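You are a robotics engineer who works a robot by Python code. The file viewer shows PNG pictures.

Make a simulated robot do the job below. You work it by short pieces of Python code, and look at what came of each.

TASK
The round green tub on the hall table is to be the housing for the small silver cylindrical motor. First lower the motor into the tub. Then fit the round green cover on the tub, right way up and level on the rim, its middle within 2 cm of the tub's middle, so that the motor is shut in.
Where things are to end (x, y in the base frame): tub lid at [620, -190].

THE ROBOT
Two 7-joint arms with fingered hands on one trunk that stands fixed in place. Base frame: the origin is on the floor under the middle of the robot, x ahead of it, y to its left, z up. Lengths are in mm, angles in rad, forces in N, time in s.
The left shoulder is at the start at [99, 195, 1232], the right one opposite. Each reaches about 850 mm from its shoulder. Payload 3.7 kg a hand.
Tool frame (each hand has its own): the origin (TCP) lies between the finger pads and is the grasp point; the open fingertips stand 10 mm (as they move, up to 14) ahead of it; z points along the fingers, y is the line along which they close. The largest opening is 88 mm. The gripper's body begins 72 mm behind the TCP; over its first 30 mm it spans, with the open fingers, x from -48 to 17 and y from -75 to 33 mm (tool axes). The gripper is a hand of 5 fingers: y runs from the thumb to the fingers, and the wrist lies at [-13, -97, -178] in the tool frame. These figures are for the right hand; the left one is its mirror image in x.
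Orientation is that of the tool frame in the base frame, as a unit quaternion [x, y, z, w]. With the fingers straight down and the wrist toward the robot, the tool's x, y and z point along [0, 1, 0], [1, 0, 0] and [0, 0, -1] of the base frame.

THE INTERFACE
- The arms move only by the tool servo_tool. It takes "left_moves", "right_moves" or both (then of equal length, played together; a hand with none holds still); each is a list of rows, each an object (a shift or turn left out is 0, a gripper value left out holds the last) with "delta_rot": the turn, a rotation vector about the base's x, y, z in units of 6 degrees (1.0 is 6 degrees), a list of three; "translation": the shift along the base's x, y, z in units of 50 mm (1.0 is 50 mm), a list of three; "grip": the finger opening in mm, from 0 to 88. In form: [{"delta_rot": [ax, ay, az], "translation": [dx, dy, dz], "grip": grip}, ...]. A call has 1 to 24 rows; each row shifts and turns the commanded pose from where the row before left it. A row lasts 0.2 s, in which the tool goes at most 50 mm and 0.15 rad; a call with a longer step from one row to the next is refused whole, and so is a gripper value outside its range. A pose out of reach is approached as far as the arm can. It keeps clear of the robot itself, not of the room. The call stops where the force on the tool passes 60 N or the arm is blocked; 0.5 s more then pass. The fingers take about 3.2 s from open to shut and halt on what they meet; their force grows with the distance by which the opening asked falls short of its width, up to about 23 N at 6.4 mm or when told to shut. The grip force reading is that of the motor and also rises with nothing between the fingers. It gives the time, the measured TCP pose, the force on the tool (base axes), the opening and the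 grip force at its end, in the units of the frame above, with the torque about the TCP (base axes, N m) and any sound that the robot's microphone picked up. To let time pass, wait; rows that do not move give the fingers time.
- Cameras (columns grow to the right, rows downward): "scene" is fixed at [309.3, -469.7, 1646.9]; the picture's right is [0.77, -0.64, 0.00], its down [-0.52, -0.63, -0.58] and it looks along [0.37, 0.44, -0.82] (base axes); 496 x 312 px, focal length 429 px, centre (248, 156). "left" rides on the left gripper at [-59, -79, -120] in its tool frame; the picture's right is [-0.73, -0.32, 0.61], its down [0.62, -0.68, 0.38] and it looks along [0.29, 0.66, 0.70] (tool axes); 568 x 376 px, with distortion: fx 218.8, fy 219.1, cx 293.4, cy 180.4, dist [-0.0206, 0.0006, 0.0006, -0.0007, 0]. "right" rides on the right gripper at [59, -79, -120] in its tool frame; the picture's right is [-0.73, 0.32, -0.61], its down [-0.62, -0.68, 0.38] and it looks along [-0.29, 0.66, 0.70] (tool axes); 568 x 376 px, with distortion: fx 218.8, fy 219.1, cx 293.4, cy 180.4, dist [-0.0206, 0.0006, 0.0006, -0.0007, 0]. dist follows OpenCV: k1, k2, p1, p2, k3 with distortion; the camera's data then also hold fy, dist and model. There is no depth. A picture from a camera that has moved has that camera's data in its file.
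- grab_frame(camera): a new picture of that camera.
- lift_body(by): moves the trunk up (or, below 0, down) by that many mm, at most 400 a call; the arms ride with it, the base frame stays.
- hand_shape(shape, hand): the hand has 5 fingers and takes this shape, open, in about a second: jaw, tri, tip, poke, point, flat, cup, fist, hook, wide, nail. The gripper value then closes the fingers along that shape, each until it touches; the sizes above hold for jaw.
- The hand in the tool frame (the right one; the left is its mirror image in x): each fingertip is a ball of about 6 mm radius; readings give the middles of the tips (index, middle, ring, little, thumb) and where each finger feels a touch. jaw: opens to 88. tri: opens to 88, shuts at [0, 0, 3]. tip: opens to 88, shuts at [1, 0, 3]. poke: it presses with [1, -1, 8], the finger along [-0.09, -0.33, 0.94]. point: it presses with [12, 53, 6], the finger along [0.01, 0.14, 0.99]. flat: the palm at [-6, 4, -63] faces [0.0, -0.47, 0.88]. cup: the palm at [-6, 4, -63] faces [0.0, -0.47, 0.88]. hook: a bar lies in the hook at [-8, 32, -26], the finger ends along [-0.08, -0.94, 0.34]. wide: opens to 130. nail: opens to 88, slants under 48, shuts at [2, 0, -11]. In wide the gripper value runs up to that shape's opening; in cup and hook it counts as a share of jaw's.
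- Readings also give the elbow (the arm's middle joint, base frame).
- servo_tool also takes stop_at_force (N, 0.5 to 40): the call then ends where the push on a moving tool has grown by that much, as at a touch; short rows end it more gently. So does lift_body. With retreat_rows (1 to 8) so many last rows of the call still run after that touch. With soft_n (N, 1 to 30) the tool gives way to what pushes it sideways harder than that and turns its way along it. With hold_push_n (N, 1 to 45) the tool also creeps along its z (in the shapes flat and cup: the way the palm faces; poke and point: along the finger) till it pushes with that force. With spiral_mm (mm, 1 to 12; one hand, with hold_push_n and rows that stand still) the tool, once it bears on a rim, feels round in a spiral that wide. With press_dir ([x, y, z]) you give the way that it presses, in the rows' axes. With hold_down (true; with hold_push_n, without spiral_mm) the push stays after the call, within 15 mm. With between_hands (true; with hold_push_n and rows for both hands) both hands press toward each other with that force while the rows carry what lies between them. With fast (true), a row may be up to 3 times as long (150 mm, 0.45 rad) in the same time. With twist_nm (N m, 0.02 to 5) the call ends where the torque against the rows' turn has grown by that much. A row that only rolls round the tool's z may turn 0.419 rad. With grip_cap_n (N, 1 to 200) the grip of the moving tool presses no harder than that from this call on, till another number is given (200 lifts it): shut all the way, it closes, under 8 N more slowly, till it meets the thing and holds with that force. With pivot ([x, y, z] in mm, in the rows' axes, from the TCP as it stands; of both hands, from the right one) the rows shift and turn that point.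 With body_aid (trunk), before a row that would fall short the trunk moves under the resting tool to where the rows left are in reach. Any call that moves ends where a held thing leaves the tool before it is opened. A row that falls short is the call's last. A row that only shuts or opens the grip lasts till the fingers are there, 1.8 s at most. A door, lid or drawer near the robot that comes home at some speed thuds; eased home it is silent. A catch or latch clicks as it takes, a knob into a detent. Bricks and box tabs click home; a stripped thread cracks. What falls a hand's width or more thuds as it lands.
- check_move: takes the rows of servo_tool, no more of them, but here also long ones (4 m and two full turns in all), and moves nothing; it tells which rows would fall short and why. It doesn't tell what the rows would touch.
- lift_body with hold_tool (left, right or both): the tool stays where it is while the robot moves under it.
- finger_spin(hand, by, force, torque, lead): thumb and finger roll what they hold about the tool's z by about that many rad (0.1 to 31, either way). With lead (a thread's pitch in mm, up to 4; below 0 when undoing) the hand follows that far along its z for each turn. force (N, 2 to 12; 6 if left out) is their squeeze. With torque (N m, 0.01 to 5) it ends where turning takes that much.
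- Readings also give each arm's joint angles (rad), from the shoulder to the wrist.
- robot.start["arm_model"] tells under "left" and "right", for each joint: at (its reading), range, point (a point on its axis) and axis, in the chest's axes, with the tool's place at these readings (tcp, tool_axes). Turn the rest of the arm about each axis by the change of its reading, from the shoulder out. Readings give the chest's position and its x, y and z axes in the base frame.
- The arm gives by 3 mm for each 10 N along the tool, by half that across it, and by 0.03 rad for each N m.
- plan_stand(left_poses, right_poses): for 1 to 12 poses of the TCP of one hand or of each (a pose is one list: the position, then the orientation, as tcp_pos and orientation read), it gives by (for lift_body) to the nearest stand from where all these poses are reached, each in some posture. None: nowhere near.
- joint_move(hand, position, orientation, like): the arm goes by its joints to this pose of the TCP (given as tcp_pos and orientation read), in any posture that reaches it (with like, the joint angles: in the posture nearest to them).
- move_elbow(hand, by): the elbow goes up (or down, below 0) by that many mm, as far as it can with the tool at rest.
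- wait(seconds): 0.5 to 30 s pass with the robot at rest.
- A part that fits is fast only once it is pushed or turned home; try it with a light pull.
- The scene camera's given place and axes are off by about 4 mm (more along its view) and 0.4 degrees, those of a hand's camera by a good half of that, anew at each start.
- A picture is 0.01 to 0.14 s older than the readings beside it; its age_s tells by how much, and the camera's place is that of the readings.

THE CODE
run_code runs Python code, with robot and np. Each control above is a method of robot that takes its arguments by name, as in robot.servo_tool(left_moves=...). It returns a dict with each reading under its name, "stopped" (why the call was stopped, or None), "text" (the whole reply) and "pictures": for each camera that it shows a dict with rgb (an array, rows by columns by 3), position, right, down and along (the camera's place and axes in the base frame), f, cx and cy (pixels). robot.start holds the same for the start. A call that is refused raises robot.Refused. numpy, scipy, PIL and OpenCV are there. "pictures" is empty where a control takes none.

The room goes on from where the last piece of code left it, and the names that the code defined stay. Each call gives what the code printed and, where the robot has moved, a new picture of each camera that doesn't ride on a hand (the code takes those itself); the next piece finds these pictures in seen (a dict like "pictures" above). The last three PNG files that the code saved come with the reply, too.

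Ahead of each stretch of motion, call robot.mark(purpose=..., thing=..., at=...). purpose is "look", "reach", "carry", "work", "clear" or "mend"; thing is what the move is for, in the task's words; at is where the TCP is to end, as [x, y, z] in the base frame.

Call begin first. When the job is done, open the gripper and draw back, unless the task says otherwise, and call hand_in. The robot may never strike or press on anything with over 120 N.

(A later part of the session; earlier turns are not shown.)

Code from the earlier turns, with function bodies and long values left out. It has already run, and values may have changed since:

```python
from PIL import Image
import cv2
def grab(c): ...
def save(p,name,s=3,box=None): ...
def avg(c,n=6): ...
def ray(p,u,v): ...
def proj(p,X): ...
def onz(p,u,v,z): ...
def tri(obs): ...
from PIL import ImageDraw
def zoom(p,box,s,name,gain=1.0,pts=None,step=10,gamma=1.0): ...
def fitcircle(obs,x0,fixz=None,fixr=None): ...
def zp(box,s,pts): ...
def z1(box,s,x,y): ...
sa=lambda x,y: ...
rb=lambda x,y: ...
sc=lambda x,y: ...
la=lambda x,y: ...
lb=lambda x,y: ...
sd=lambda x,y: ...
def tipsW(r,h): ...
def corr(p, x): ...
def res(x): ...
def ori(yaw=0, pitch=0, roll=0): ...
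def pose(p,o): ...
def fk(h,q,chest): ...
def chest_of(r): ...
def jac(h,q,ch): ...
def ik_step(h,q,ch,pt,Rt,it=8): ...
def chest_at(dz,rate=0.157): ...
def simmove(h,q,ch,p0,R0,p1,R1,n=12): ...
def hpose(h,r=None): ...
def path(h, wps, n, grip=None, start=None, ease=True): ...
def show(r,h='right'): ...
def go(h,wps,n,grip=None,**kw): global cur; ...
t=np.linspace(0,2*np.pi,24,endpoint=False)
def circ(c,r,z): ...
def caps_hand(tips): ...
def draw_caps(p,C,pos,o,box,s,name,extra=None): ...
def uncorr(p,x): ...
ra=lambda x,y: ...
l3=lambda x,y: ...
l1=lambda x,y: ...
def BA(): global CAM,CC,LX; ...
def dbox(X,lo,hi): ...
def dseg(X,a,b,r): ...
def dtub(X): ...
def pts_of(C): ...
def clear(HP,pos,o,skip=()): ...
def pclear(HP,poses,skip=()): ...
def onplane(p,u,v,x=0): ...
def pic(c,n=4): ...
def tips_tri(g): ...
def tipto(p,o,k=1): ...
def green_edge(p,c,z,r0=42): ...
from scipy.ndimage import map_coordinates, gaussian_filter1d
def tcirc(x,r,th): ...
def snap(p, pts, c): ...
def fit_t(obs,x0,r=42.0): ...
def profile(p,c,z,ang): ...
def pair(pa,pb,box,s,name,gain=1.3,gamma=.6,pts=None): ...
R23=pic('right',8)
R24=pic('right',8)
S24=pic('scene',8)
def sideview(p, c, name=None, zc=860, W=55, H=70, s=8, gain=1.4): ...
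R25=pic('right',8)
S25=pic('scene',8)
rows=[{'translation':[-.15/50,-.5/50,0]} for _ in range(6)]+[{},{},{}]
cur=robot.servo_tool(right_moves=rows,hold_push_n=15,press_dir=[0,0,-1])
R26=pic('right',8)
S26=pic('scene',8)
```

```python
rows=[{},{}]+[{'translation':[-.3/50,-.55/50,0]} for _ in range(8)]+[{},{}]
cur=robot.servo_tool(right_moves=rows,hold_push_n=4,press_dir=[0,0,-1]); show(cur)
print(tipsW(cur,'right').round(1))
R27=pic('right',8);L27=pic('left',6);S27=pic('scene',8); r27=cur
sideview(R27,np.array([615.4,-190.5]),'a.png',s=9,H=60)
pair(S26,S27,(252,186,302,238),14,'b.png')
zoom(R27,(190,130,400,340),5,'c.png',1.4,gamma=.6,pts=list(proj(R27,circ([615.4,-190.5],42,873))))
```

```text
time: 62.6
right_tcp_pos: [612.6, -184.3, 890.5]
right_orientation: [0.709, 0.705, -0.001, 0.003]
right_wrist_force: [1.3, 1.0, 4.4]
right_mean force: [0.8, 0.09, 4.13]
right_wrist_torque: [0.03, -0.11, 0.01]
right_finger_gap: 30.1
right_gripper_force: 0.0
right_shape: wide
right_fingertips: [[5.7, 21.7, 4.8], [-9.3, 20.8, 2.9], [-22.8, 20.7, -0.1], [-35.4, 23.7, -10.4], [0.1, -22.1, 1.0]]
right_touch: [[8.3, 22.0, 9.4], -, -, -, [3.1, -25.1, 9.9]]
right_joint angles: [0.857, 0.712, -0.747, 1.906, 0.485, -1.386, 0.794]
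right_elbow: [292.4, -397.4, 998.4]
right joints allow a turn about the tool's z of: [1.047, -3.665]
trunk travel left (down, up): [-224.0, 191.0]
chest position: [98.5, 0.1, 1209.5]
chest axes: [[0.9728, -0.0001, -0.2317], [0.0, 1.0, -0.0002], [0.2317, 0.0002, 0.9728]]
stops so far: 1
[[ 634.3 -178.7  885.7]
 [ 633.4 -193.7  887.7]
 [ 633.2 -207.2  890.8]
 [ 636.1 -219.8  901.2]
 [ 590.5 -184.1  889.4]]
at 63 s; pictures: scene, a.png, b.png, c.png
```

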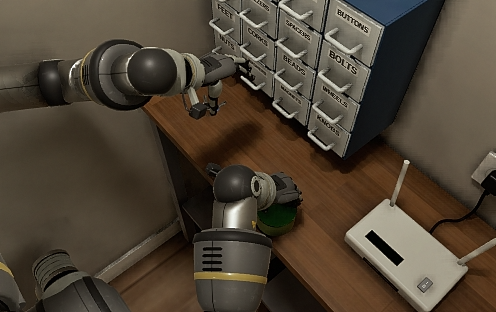

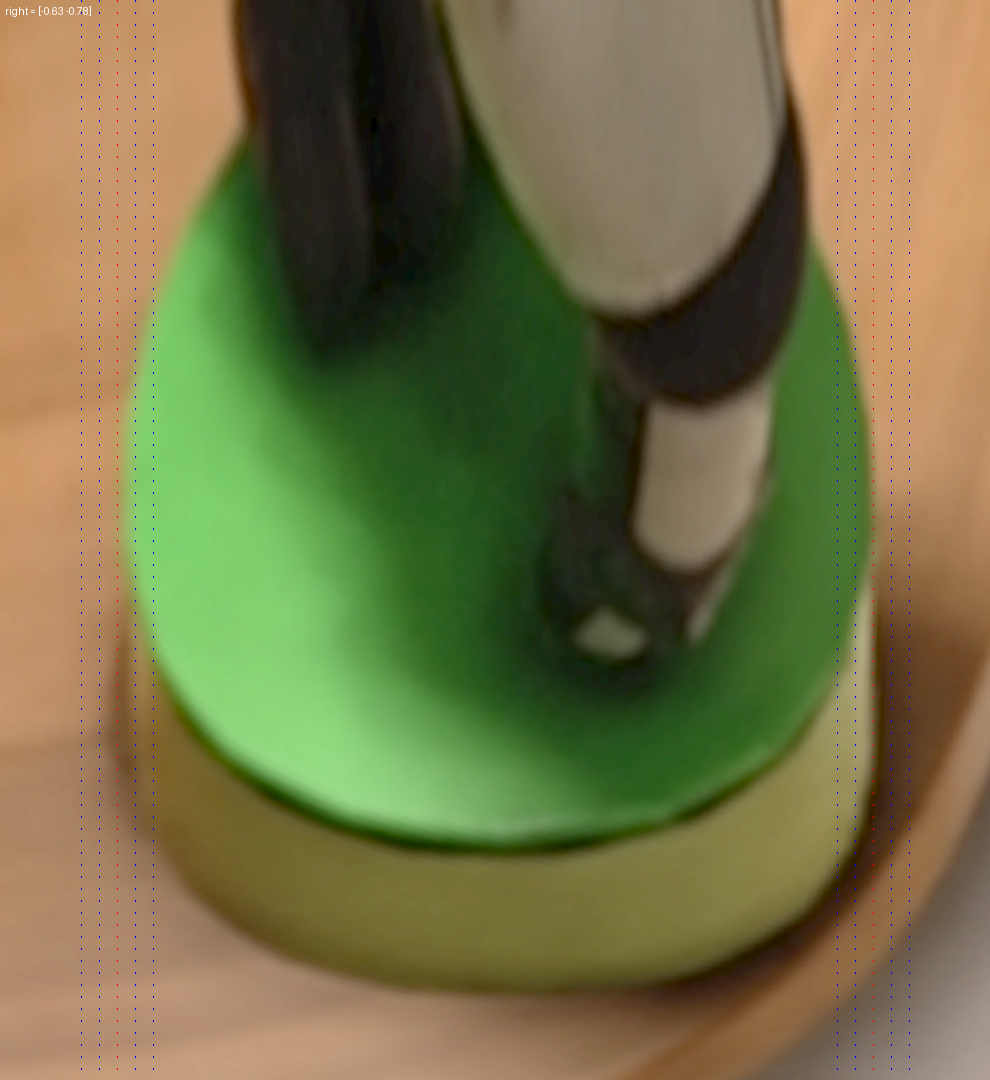

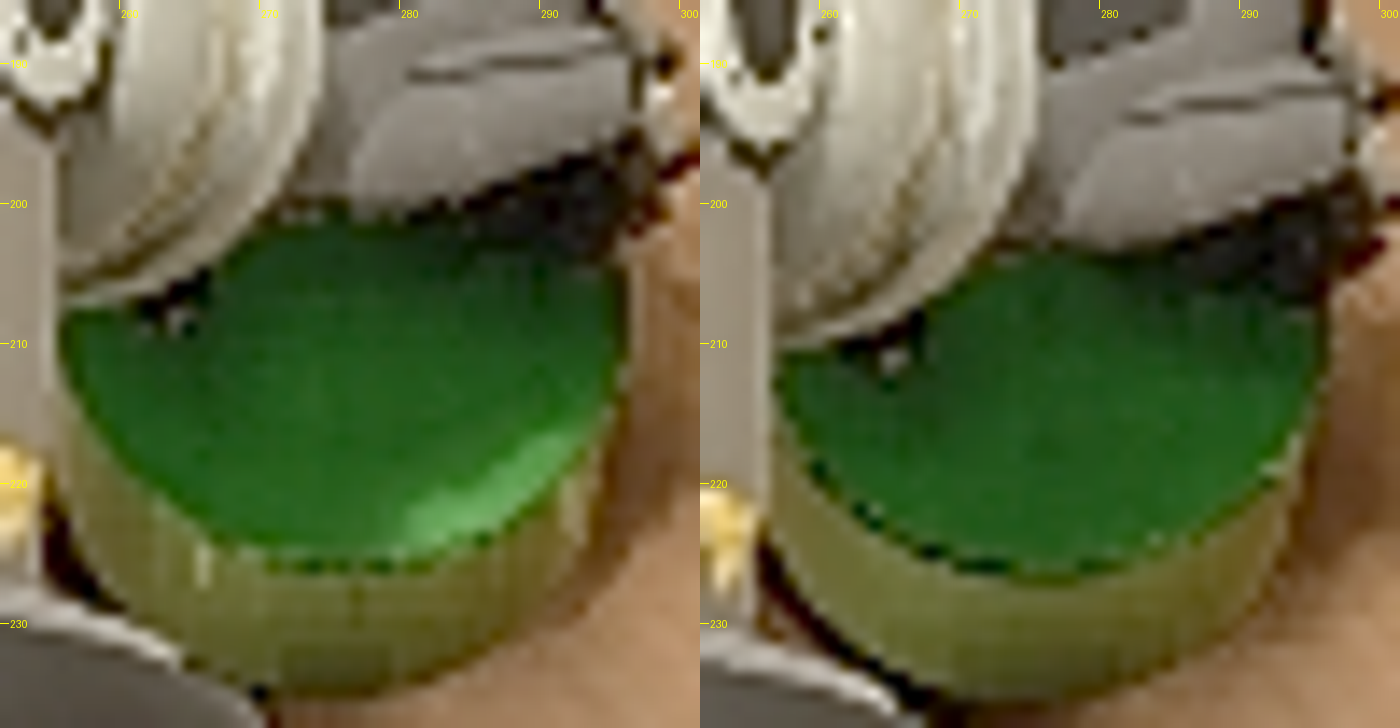

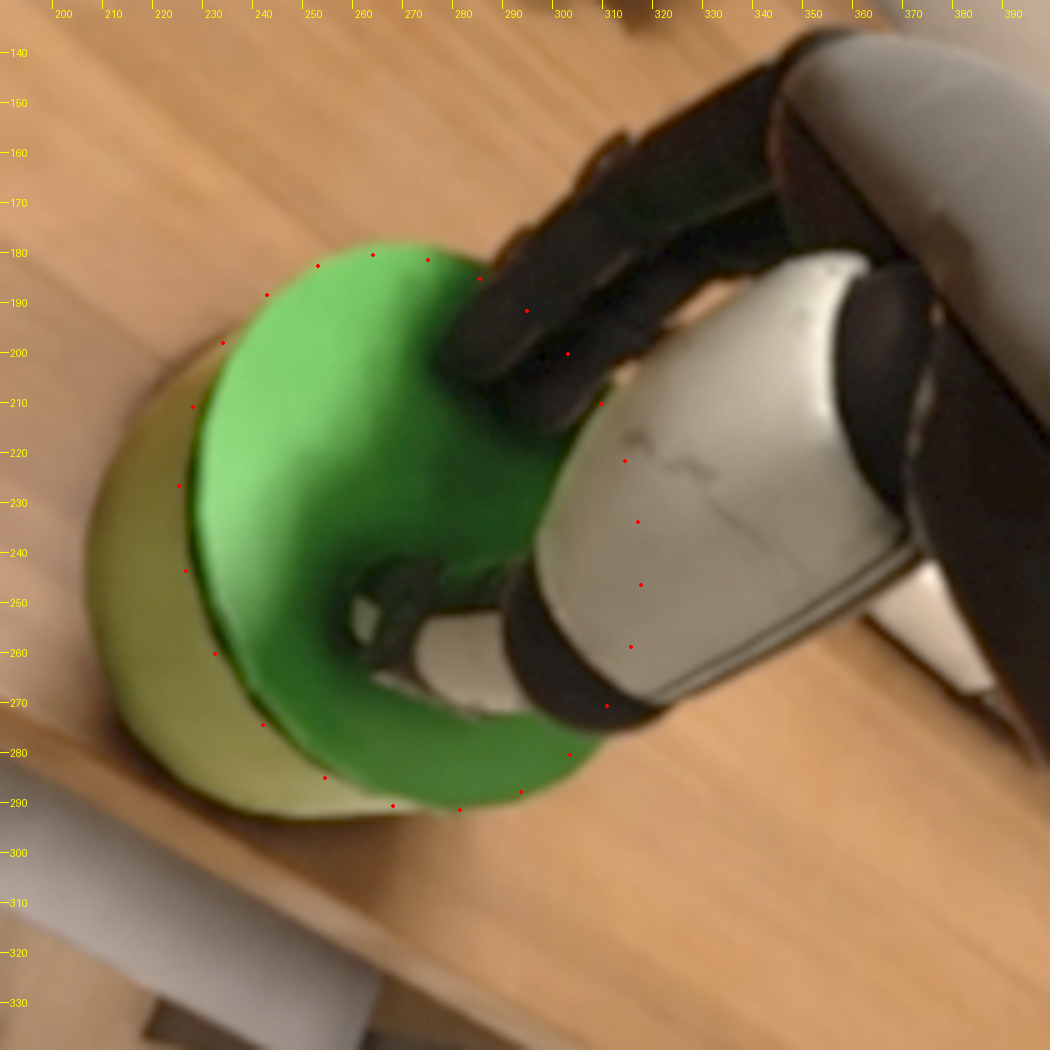

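```python
r27p=zp((190,130),5,[(470,256),(390,242),(300,272),(235,345),(202,440),(198,530),(220,630),(275,730),(360,793),(460,812),(540,792),(595,750)])
print('before',fit_t([(R27,r27p)],[615,-191,878,0,0]))
cur=robot.servo_tool(right_moves=[{} for _ in range(10)],hold_push_n=30,press_dir=[0,0,-1]); show(cur)
print(tipsW(cur,'right').round(1))
R28=pic('right',8);L28=pic('left',6);S28=pic('scene',8); r28=cur
sideview(R28,np.array([615.4,-190.5]),'a.png',s=9,H=60)
pair(S27,S28,(252,186,302,238),14,'b.png')
zoom(R28,(190,130,400,340),5,'c.png',1.4,gamma=.6,pts=list(proj(R28,circ([615.4,-190.5],42,873))))
```

```text
before (array([ 6.160e+02, -1.915e+02,  8.769e+02,  4.000e-01, -1.500e+00]), np.float64(0.44))
time: 64.9
right_tcp_pos: [613.5, -183.9, 890.5]
right_orientation: [0.709, 0.705, 0.008, 0.007]
right_wrist_force: [-2.6, -1.8, 29.4]
right_mean force: [-1.39, -0.56, 26.23]
right_wrist_torque: [0.18, -0.03, -0.03]
right_finger_gap: 28.5
right_gripper_force: 0.1
right_shape: wide
right_fingertips: [[4.6, 19.9, 2.6], [-9.3, 20.8, 2.9], [-22.8, 20.7, -0.1], [-35.4, 23.7, -10.4], [0.8, -22.3, 3.3]]
right_touch: [[7.9, 21.2, 10.4], -, -, -, [3.4, -25.0, 9.5]]
right_joint angles: [0.846, 0.714, -0.74, 1.902, 0.476, -1.361, 0.794]
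right_elbow: [290.3, -398.9, 1001.7]
right joints allow a turn about the tool's z of: [1.047, -3.491]
trunk travel left (down, up): [-224.0, 191.0]
chest position: [97.7, 0.2, 1209.8]
chest axes: [[0.9734, -0.0001, -0.2292], [0.0, 1.0, -0.0005], [0.2292, 0.0005, 0.9734]]
stops so far: 1
[[ 633.5 -179.4  888.3]
 [ 634.3 -193.3  888. ]
 [ 634.1 -206.8  891. ]
 [ 636.8 -219.4  901.3]
 [ 591.3 -183.   886.7]]
at 65 s; pictures: scene, a.png, b.png, c.png
```

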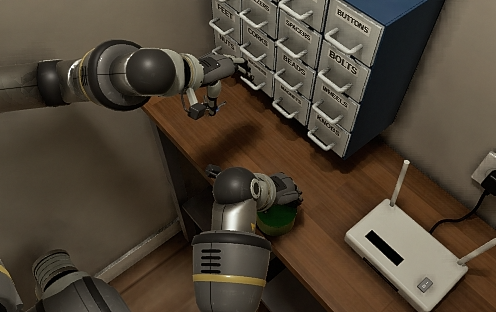

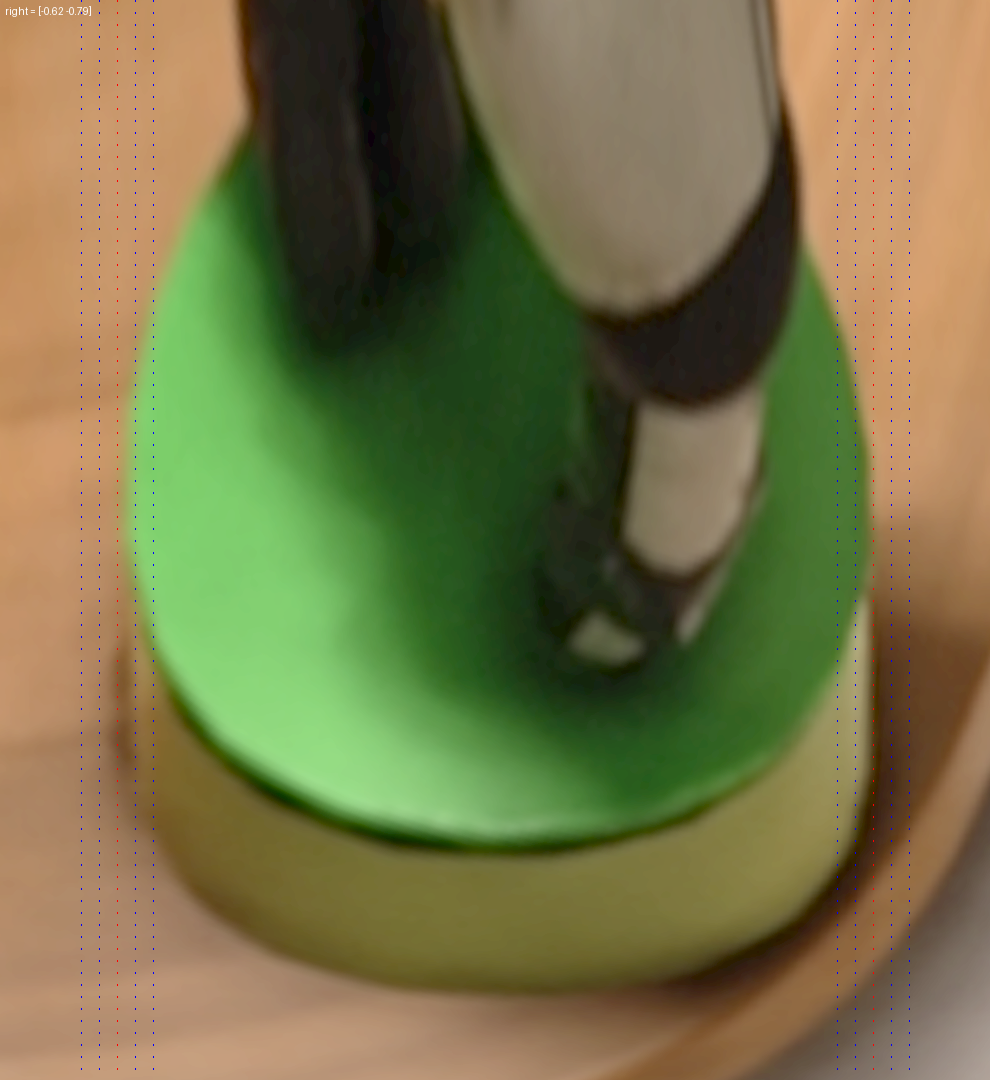

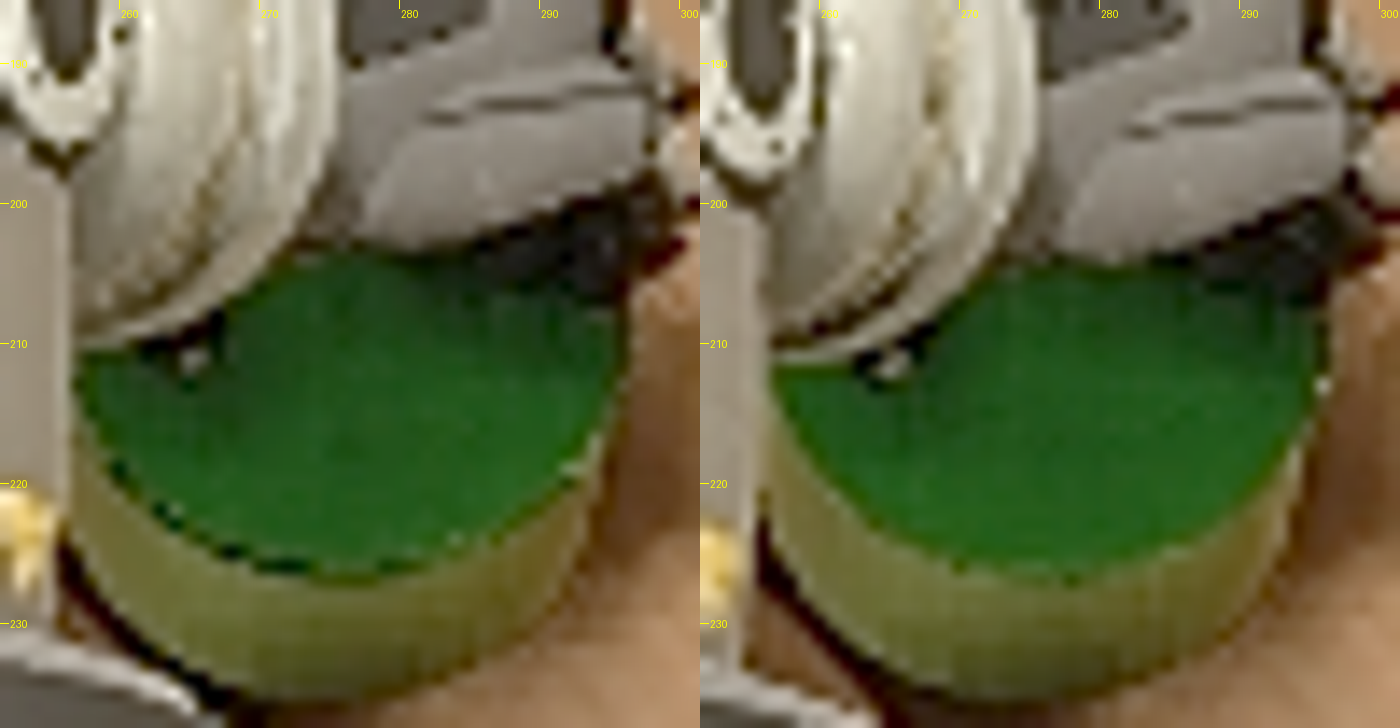

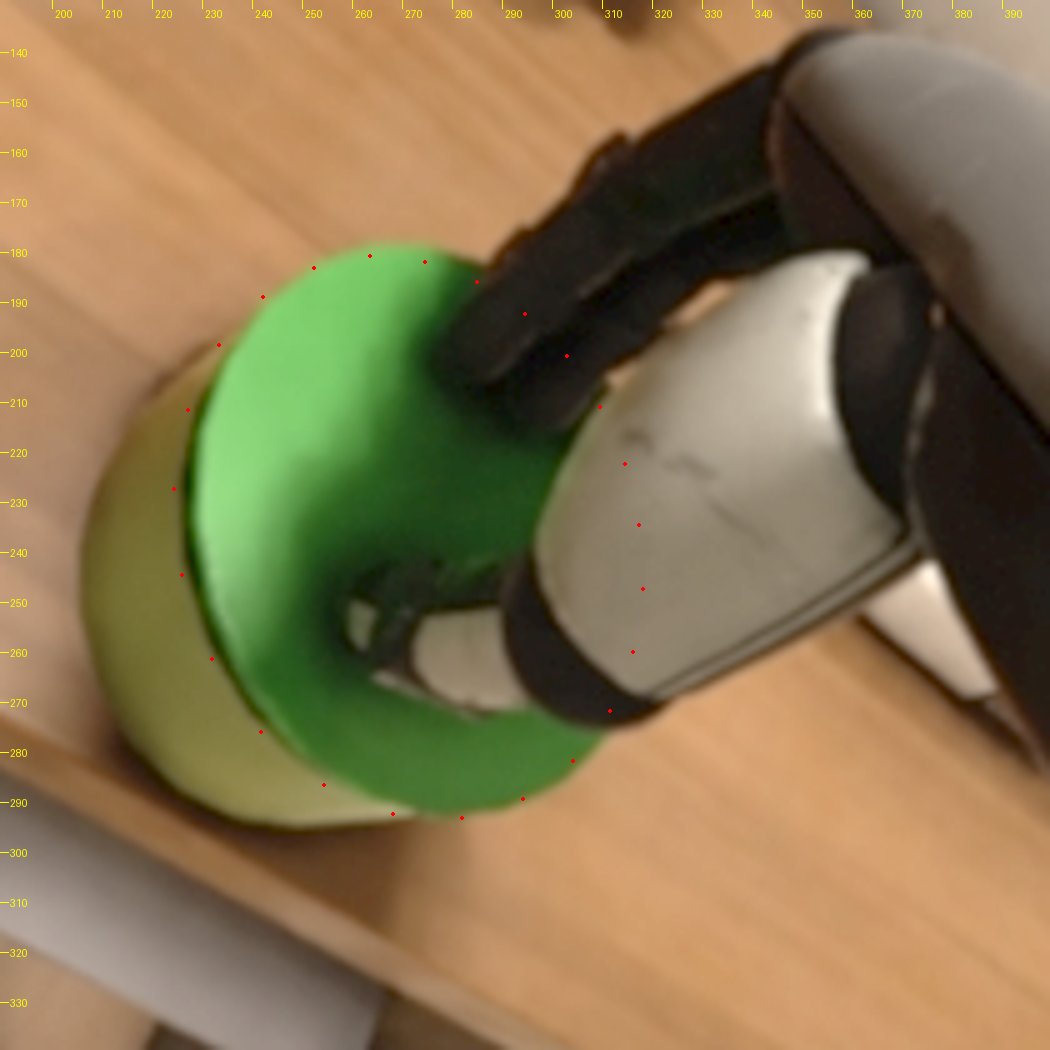

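```python
robot.mark(purpose='mend',thing='round green cover',at=[606,-124,880])
cur=robot.servo_tool(right_moves=[{'translation':[0,0,z/50]} for z in (6,8,8,5)]); show(cur)
R29=pic('right',8);L29=pic('left',6);S29=pic('scene',10); r29=cur
sideview(R29,np.array([614.8,-191.3]),'a.png',s=9,H=60)
sideview(S29,np.array([614.8,-191.3]),'b.png',s=9,H=60)
zoom(R29,(190,130,400,340),5,'c.png',1.4,gamma=.6,pts=list(proj(R29,circ([614.8,-191.3],42,873))))
```

```text
time: 66.2
right_tcp_pos: [613.2, -184.9, 899.9]
right_orientation: [0.708, 0.707, -0.002, 0.0]
right_wrist_force: [-0.4, -0.5, 0.1]
right_wrist_torque: [-0.01, 0.01, -0.02]
right_finger_gap: 31.1
right_gripper_force: 0.1
right_shape: wide
right_fingertips: [[5.4, 22.6, 2.8], [-9.3, 20.8, 2.9], [-22.8, 20.7, -0.1], [-35.4, 23.7, -10.4], [-0.3, -20.4, 2.1]]
right_joint angles: [0.867, 0.714, -0.731, 1.918, 0.506, -1.412, 0.785]
right_elbow: [293.6, -397.8, 1003.4]
right joints allow a turn about the tool's z of: [0.873, -3.665]
trunk travel left (down, up): [-224.0, 191.0]
chest position: [98.7, -0.0, 1208.7]
chest axes: [[0.9726, 0.0, -0.2325], [0.0, 1.0, 0.0], [0.2325, 0.0, 0.9726]]
stops so far: 1
at 66 s; pictures: scene, a.png, b.png, c.png
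```

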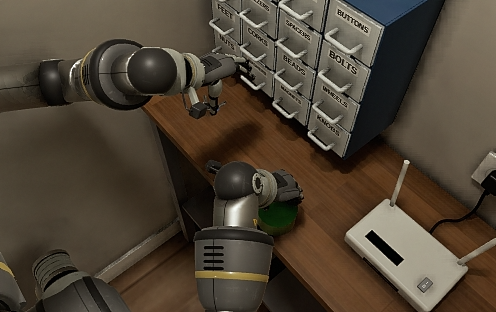

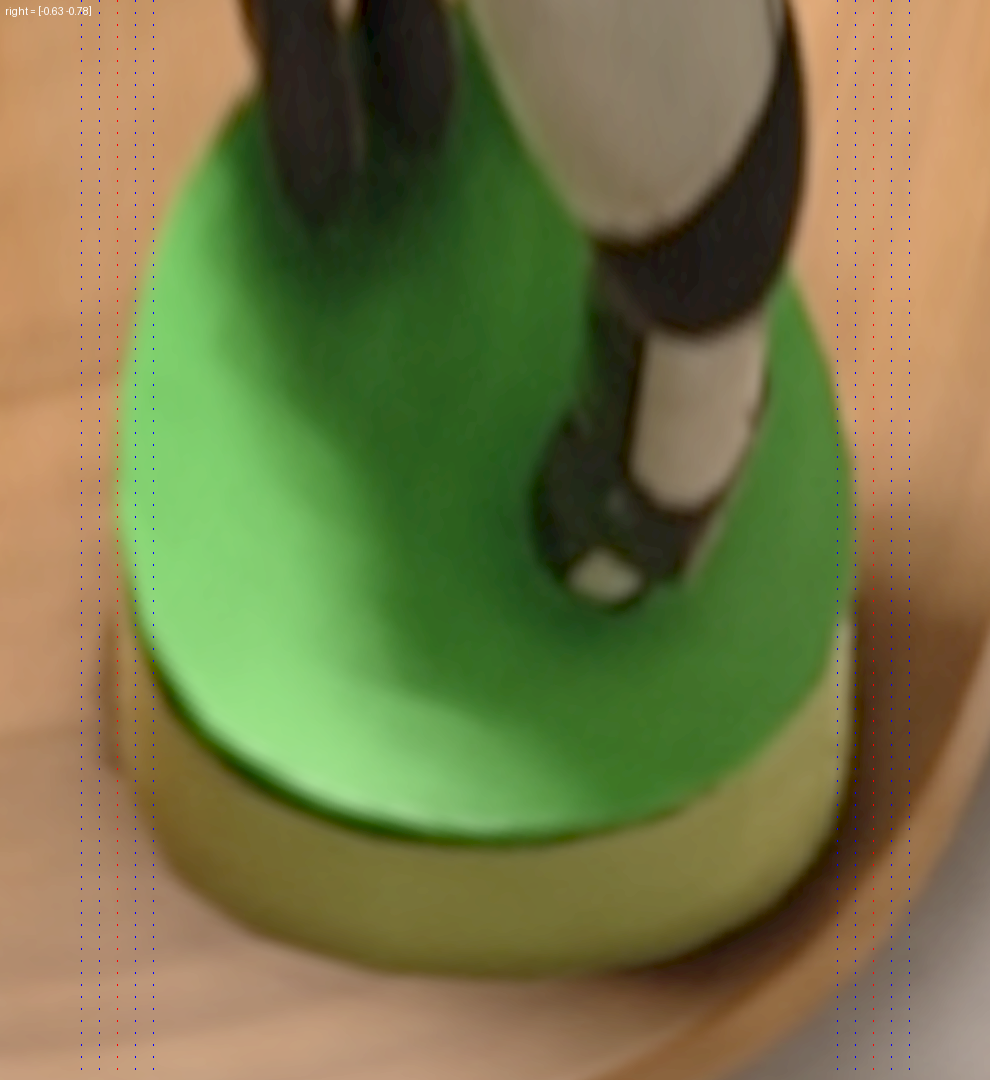

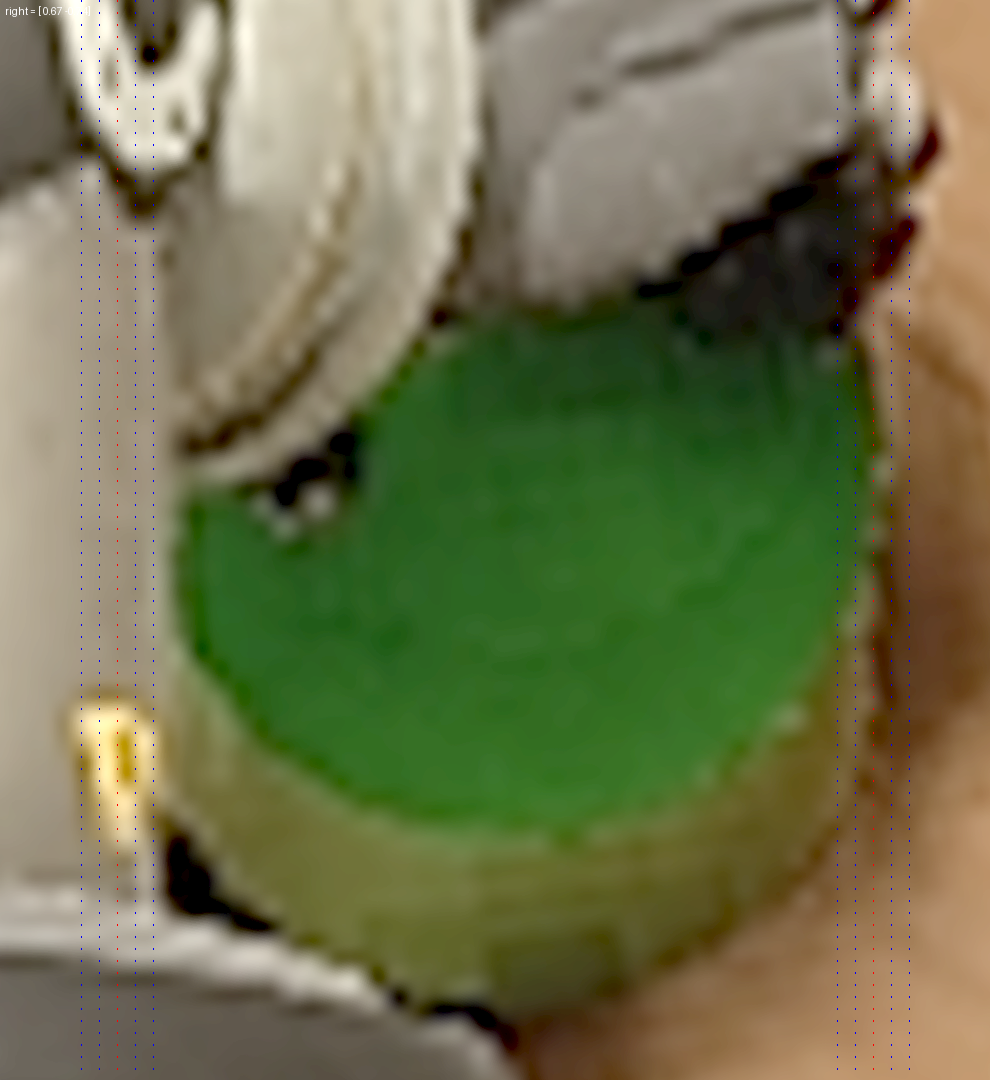

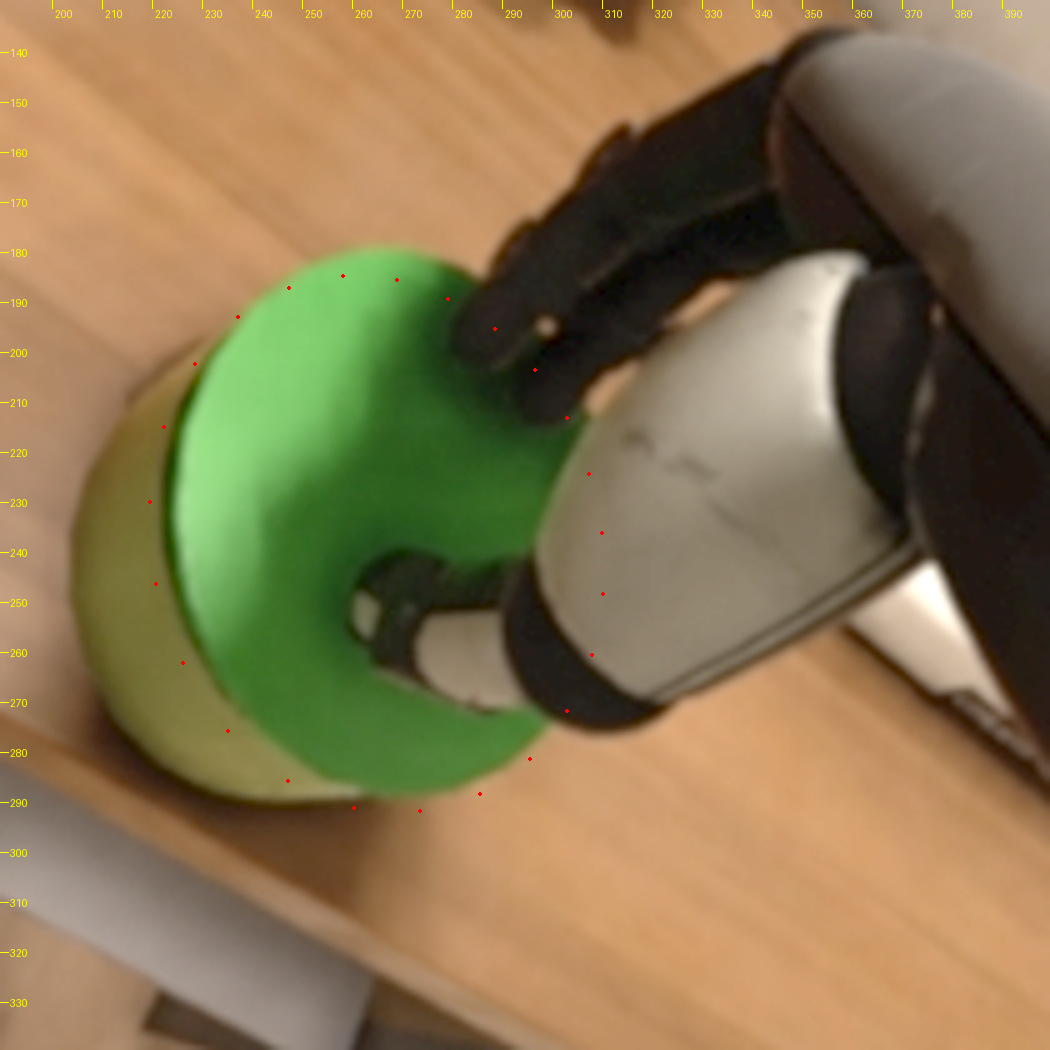

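```python
r29p=zp((190,130),5,[(460,266),(375,247),(290,277),(220,350),(183,440),(174,520),(192,615),(240,705),(320,772),(400,797),(480,778),(535,738)])
zoom(L29,(535,195,568,285),11,'b.png',1.3,gamma=.6)
print(fit_t([(R29,r29p)],[615,-191,878,0,0]))
tb=zp((190,130),5,[(122,410),(82,485),(70,570),(88,660),(140,745),(220,795)])
print('tub base',fitcircle([(R29,tb)],[620,-190,831,41],fixz=831.5,fixr=41)[0])
# width of the dark gap under the cover's edge, by direction
f=fit_t([(R29,r29p)],[615,-191,878,0,0])[0]
a=R29['rgb'].astype(float)
for ang in range(70,215,12):
    vals=[]
    for h in np.arange(2,-12,-.5):
        X=tcirc(f,42,np.radians(ang+np.linspace(-4,4,9)))+[0,0,h]; uv=proj(R29,X); vals.append(map_coordinates(a[...,0],uv[:,::-1].T,order=1).mean())
    print(ang,round(min(vals)/vals[-1],2),end=' | ')
print(cur['left_tcp_pos'],cur['left_elbow'])
```

```text
(array([ 617.5, -191.7,  875.7,    2.9,    5.2]), np.float64(0.35))
tub base [ 616.9 -191.3  831.    41. ]
70 0.99 | 82 0.97 | 94 0.65 | 106 0.3 | 118 0.19 | 130 0.22 | 142 0.35 | 154 0.44 | 166 0.4 | 178 0.45 | 190 0.52 | 202 0.87 | 214 1.0 | [645.2, -17.4, 1046.8] [404.5, 235.8, 1036.0]
at 66 s; pictures: b.png
```

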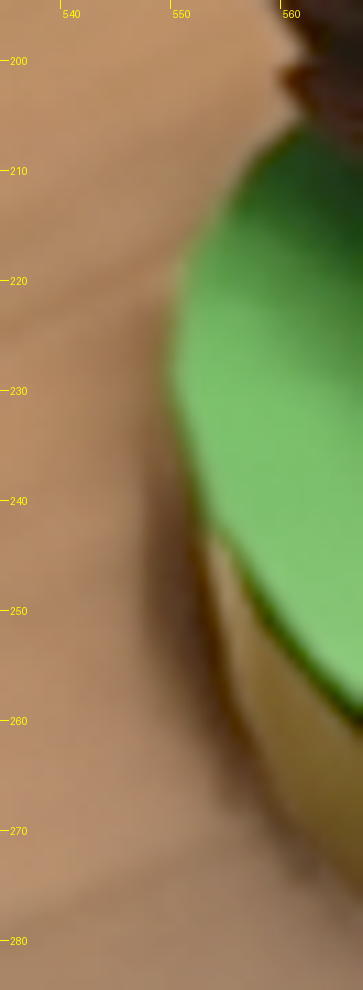

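```python
LC=np.array([617.3,-191.5]); u=np.array([np.cos(np.radians(68)),np.sin(np.radians(68))]); o0=ori(0,0,0)
ringt=o0.apply(cur['right_fingertips'][2])
pS=np.r_[LC+55*u,879.5]-ringt; print(pS)
robot.mark(purpose='mend',thing='round green cover',at=[float(v) for v in (np.r_[LC+44*u,879.5]-ringt).round()])
go('right',[(pS+[-1,-8,18],o0),(pS,o0)],7)
R30=pic('right',6);S30=pic('scene',8)
tw=tipsW(cur,'right'); print(tw.round(1),np.linalg.norm(tw[:,:2]-LC,axis=1).round(1))
pair(S29,S30,(242,166,302,238),11,'a.png')
zoom(R30,(200,140,430,370),4,'c.png',1.4,gamma=.6,pts=list(proj(R30,tcirc(f,42,t))))
```

```text
[ 617.20336264 -117.704888    879.4       ]
time: 68.2
right_tcp_pos: [616.7, -118.4, 876.9]
right_orientation: [0.708, 0.706, -0.002, 0.0]
right_wrist_force: [-0.4, 0.2, 0.2]
right_wrist_torque: [0.02, 0.02, -0.01]
right_finger_gap: 30.8
right_gripper_force: 0.1
right_shape: wide
right_fingertips: [[4.8, 21.0, 3.0], [-9.3, 20.8, 2.9], [-22.8, 20.7, -0.1], [-35.4, 23.7, -10.4], [-0.4, -21.8, 1.7]]
right_joint angles: [0.888, 0.545, -0.819, 1.855, 0.37, -1.457, 0.848]
right_elbow: [314.9, -347.3, 985.4]
right joints allow a turn about the tool's z of: [0.873, -3.491]
trunk travel left (down, up): [-224.0, 191.0]
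chest position: [98.4, -0.0, 1208.8]
chest axes: [[0.9727, 0.0, -0.232], [0.0, 1.0, 0.0], [0.232, 0.0, 0.9727]]
stops so far: 1
[[ 637.7 -113.7  873.8]
 [ 637.5 -127.8  874. ]
 [ 637.3 -141.3  877. ]
 [ 640.3 -153.8  887.3]
 [ 594.9 -118.7  875.3]] [80.5 66.8 54.1 44.1 76.1]
at 68 s; pictures: scene, a.png, c.png
```

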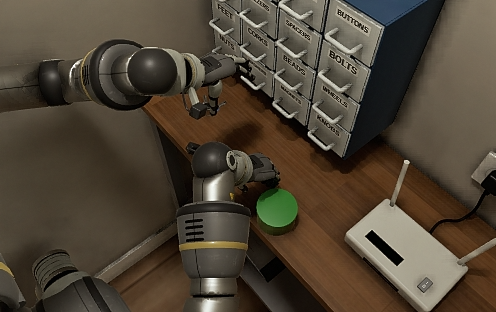

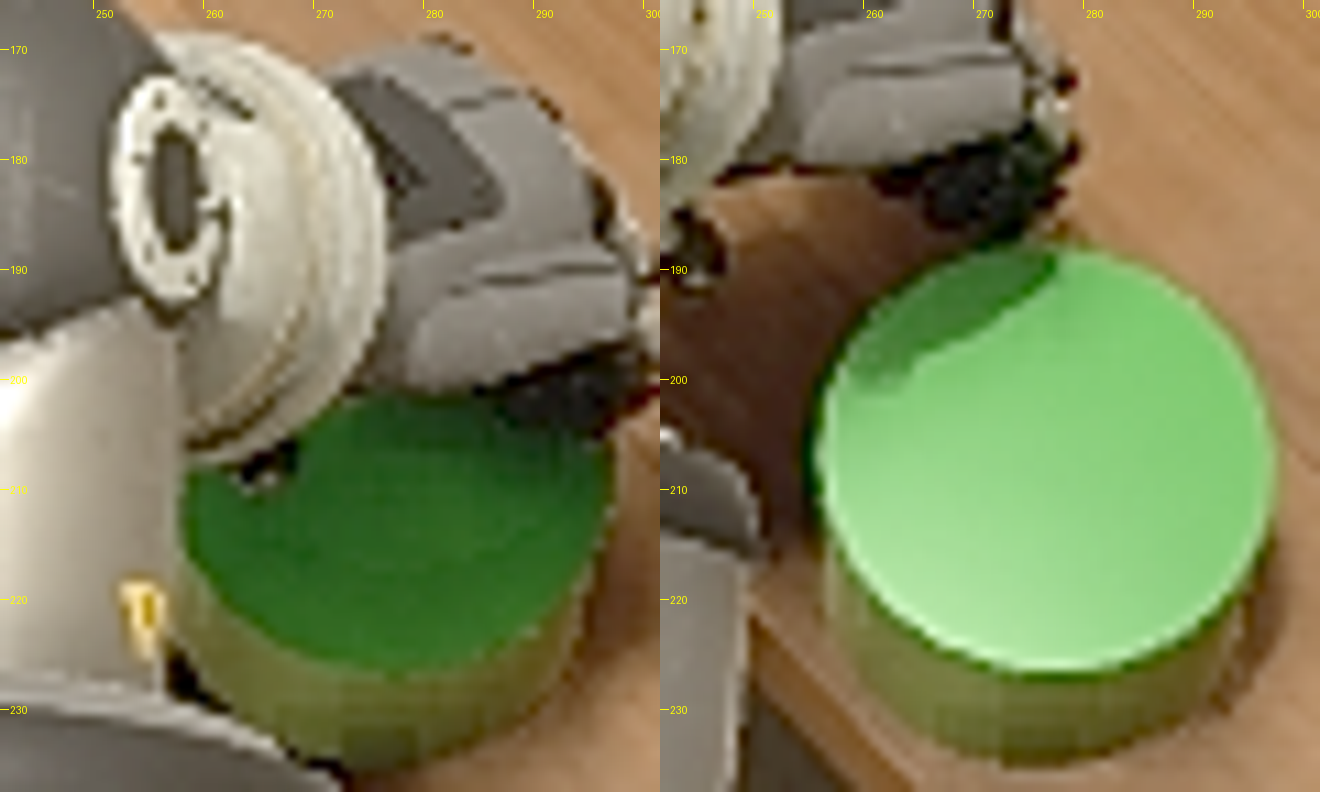

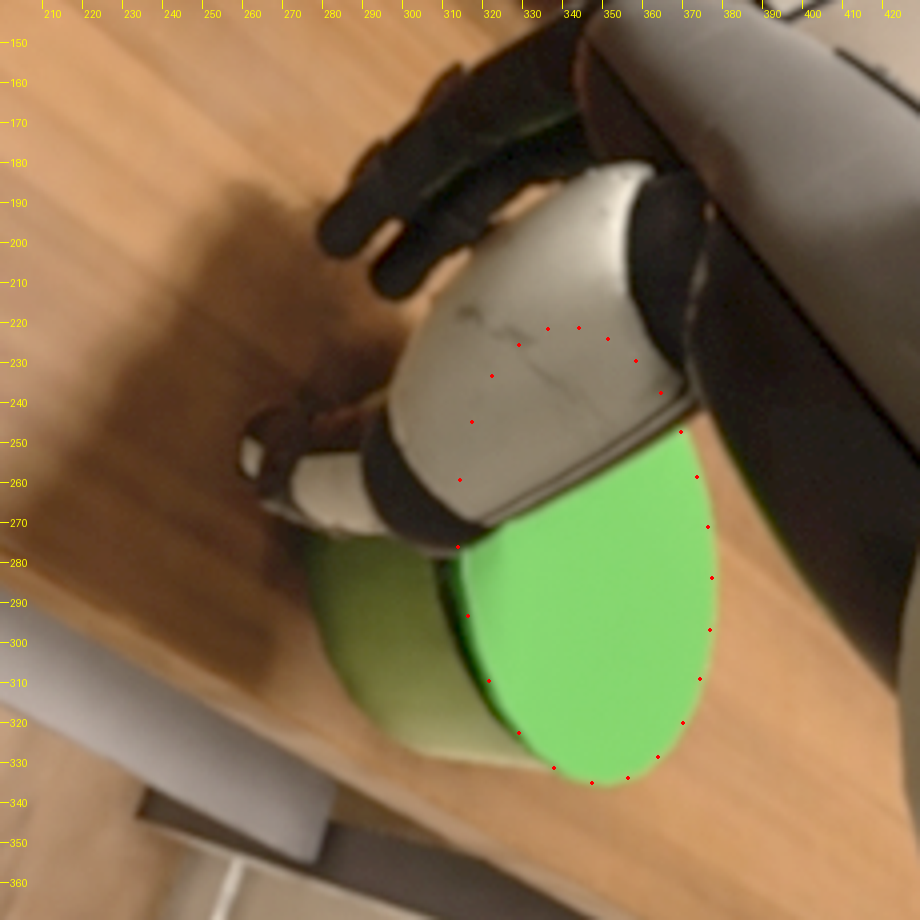

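```python
rows=[{'translation':[-u[0]*s/50,-u[1]*s/50,z/50]} for s,z in [(2,2.2),(2.5,.6),(1.5,0),(1.2,0),(1.1,0),(1.1,0),(1.1,0)]]
cur=robot.servo_tool(right_moves=rows,stop_at_force=4); show(cur)
R31=pic('right',6);S31=pic('scene',8)
tw=tipsW(cur,'right'); print(tw.round(1),np.linalg.norm(tw[:,:2]-LC,axis=1).round(1))
pair(S30,S31,(242,166,302,238),11,'a.png')
pair(R30,R31,(260,215,390,345),5,'c.png',1.4,gamma=.6)
```

```text
time: 69.9
right_tcp_pos: [612.4, -126.6, 880.8]
right_orientation: [0.708, 0.707, -0.002, -0.001]
right_wrist_force: [-0.4, 0.1, -0.4]
right_wrist_torque: [0.01, 0.02, 0.0]
right_finger_gap: 30.8
right_gripper_force: 0.0
right_shape: wide
right_fingertips: [[4.8, 21.0, 3.0], [-9.3, 20.8, 2.9], [-22.8, 20.7, -0.1], [-35.4, 23.7, -10.4], [-0.4, -21.8, 1.7]]
right_joint angles: [0.88, 0.571, -0.803, 1.878, 0.387, -1.459, 0.841]
right_elbow: [311.4, -357.6, 984.3]
right joints allow a turn about the tool's z of: [0.873, -3.665]
trunk travel left (down, up): [-224.0, 191.0]
chest position: [98.5, -0.0, 1208.8]
chest axes: [[0.9727, 0.0, -0.2321], [0.0, 1.0, 0.0], [0.2321, 0.0, 0.9727]]
stops so far: 1
[[ 633.4 -121.8  877.7]
 [ 633.2 -135.9  877.8]
 [ 633.1 -149.4  880.8]
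 [ 636.1 -162.   891.1]
 [ 590.6 -127.   879.2]] [71.5 57.8 44.9 35.  69.8]
at 70 s; pictures: scene, a.png, c.png
```

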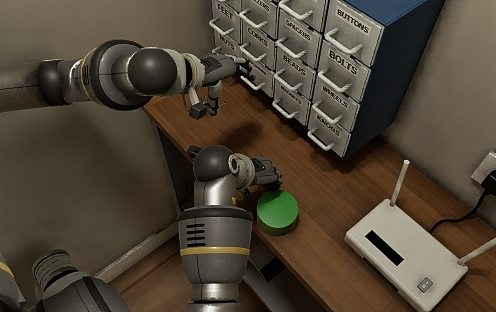

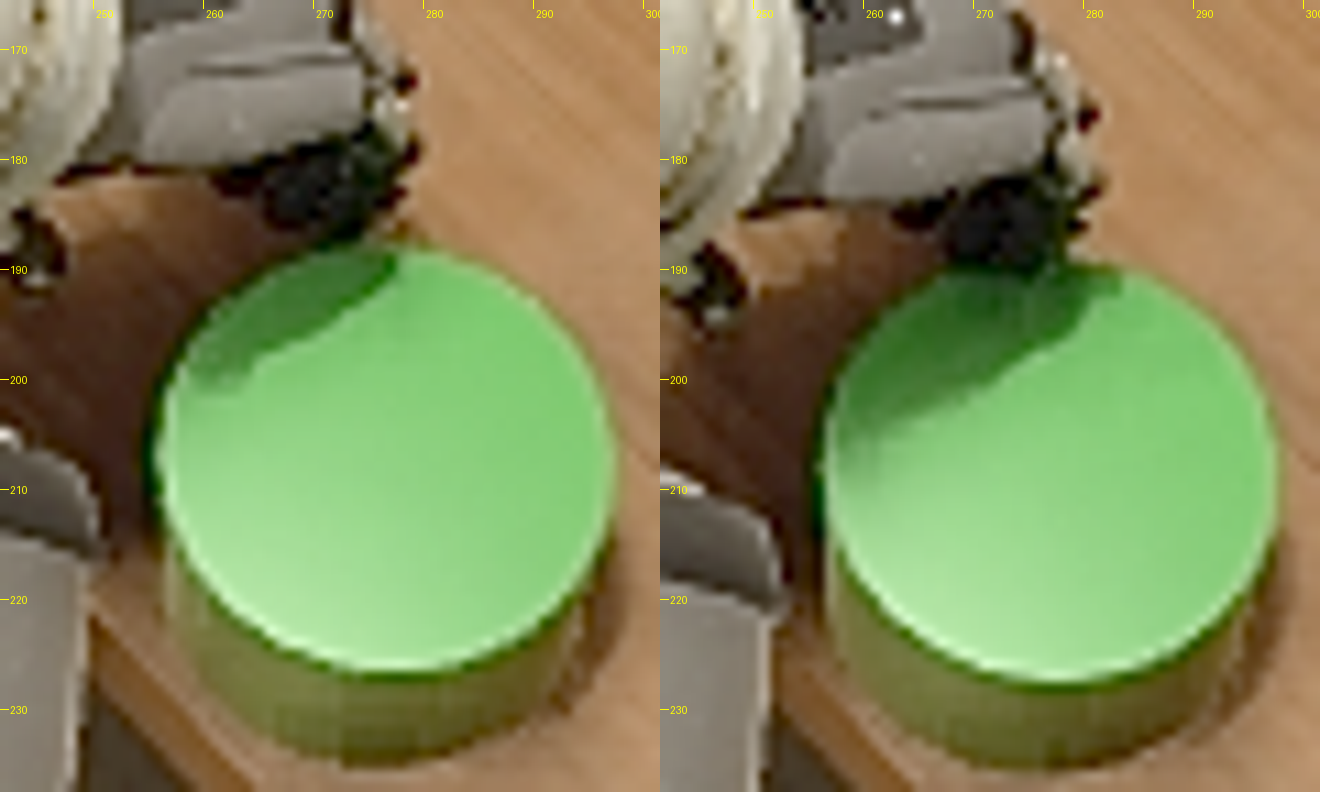

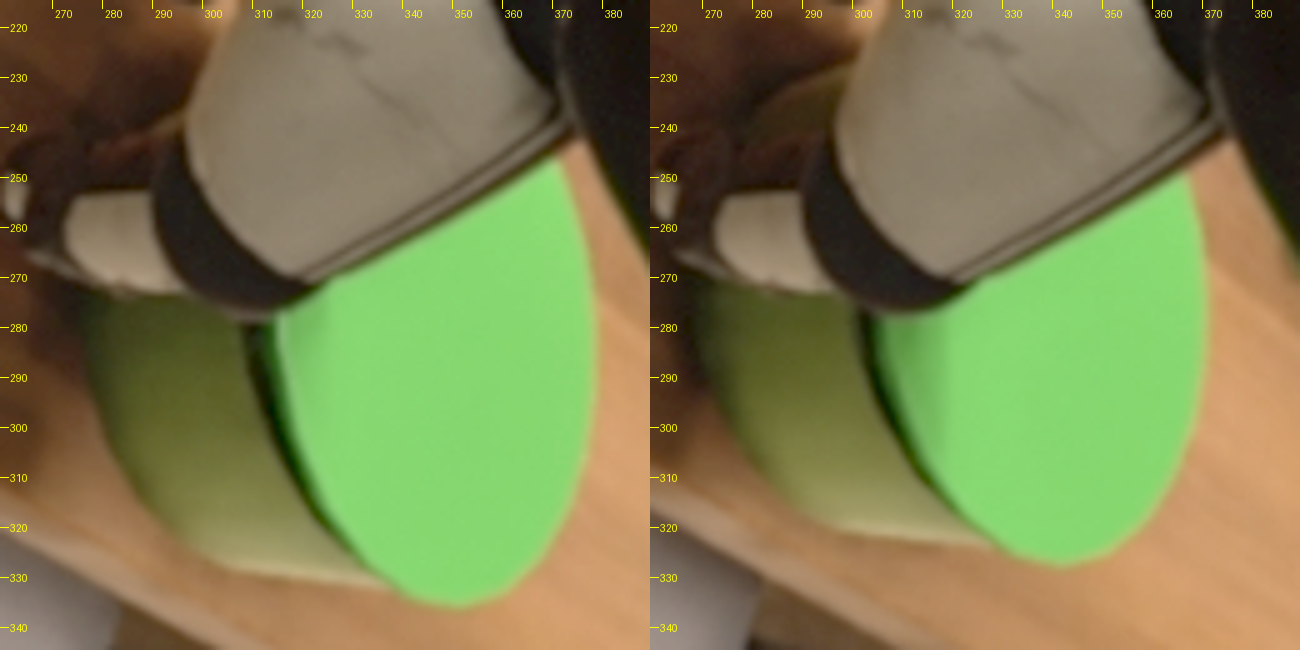

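```python
def auto_pts(p,x,angs):
    return [tuple(q) for q in proj(p,tcirc(np.array(x,float),42,np.radians(np.array(angs,float))))]
def autofit(obs,x0):
    x=x0
    for _ in range(3): x,e=fit_t([(p,auto_pts(p,x,a)) for p,a in obs],x)
    return x,e
aR=np.arange(150,345,10); aS=np.r_[np.arange(150,390,10)]
print('before',autofit([(R30,aR)],[617.3,-191.5,876,2,5]),autofit([(R30,aR),(S30,aS)],[617.3,-191.5,876,2,5]))
print('after',autofit([(R31,aR)],[617,-192.5,875,1,3]),autofit([(R31,aR),(S31,aS)],[617,-192.5,875,1,3]))
a=sideview(R30,LC,s=6,H=75);b=sideview(R31,LC,s=6,H=75); im=Image.new('RGB',(a.width*2,a.height));im.paste(a,(0,0));im.paste(b,(a.width,0));im.save('a.png')
L31=pic('left'); zoom(L31,(400,100,568,376),3,'b.png',1.3,gamma=.6)
```

```text
before (array([ 617.5, -192.4,  876.1,    4. ,    4.9]), np.float64(0.13)) (array([ 617.2, -190.5,  876.6,    2.2,    3.6]), np.float64(0.5))
after (array([ 624.3, -220. ,  854.8,    8.5,    1.3]), np.float64(0.58)) (array([ 616.4, -192.6,  876.8,    1.1,    2.1]), np.float64(0.56))
at 70 s; pictures: a.png, b.png
```

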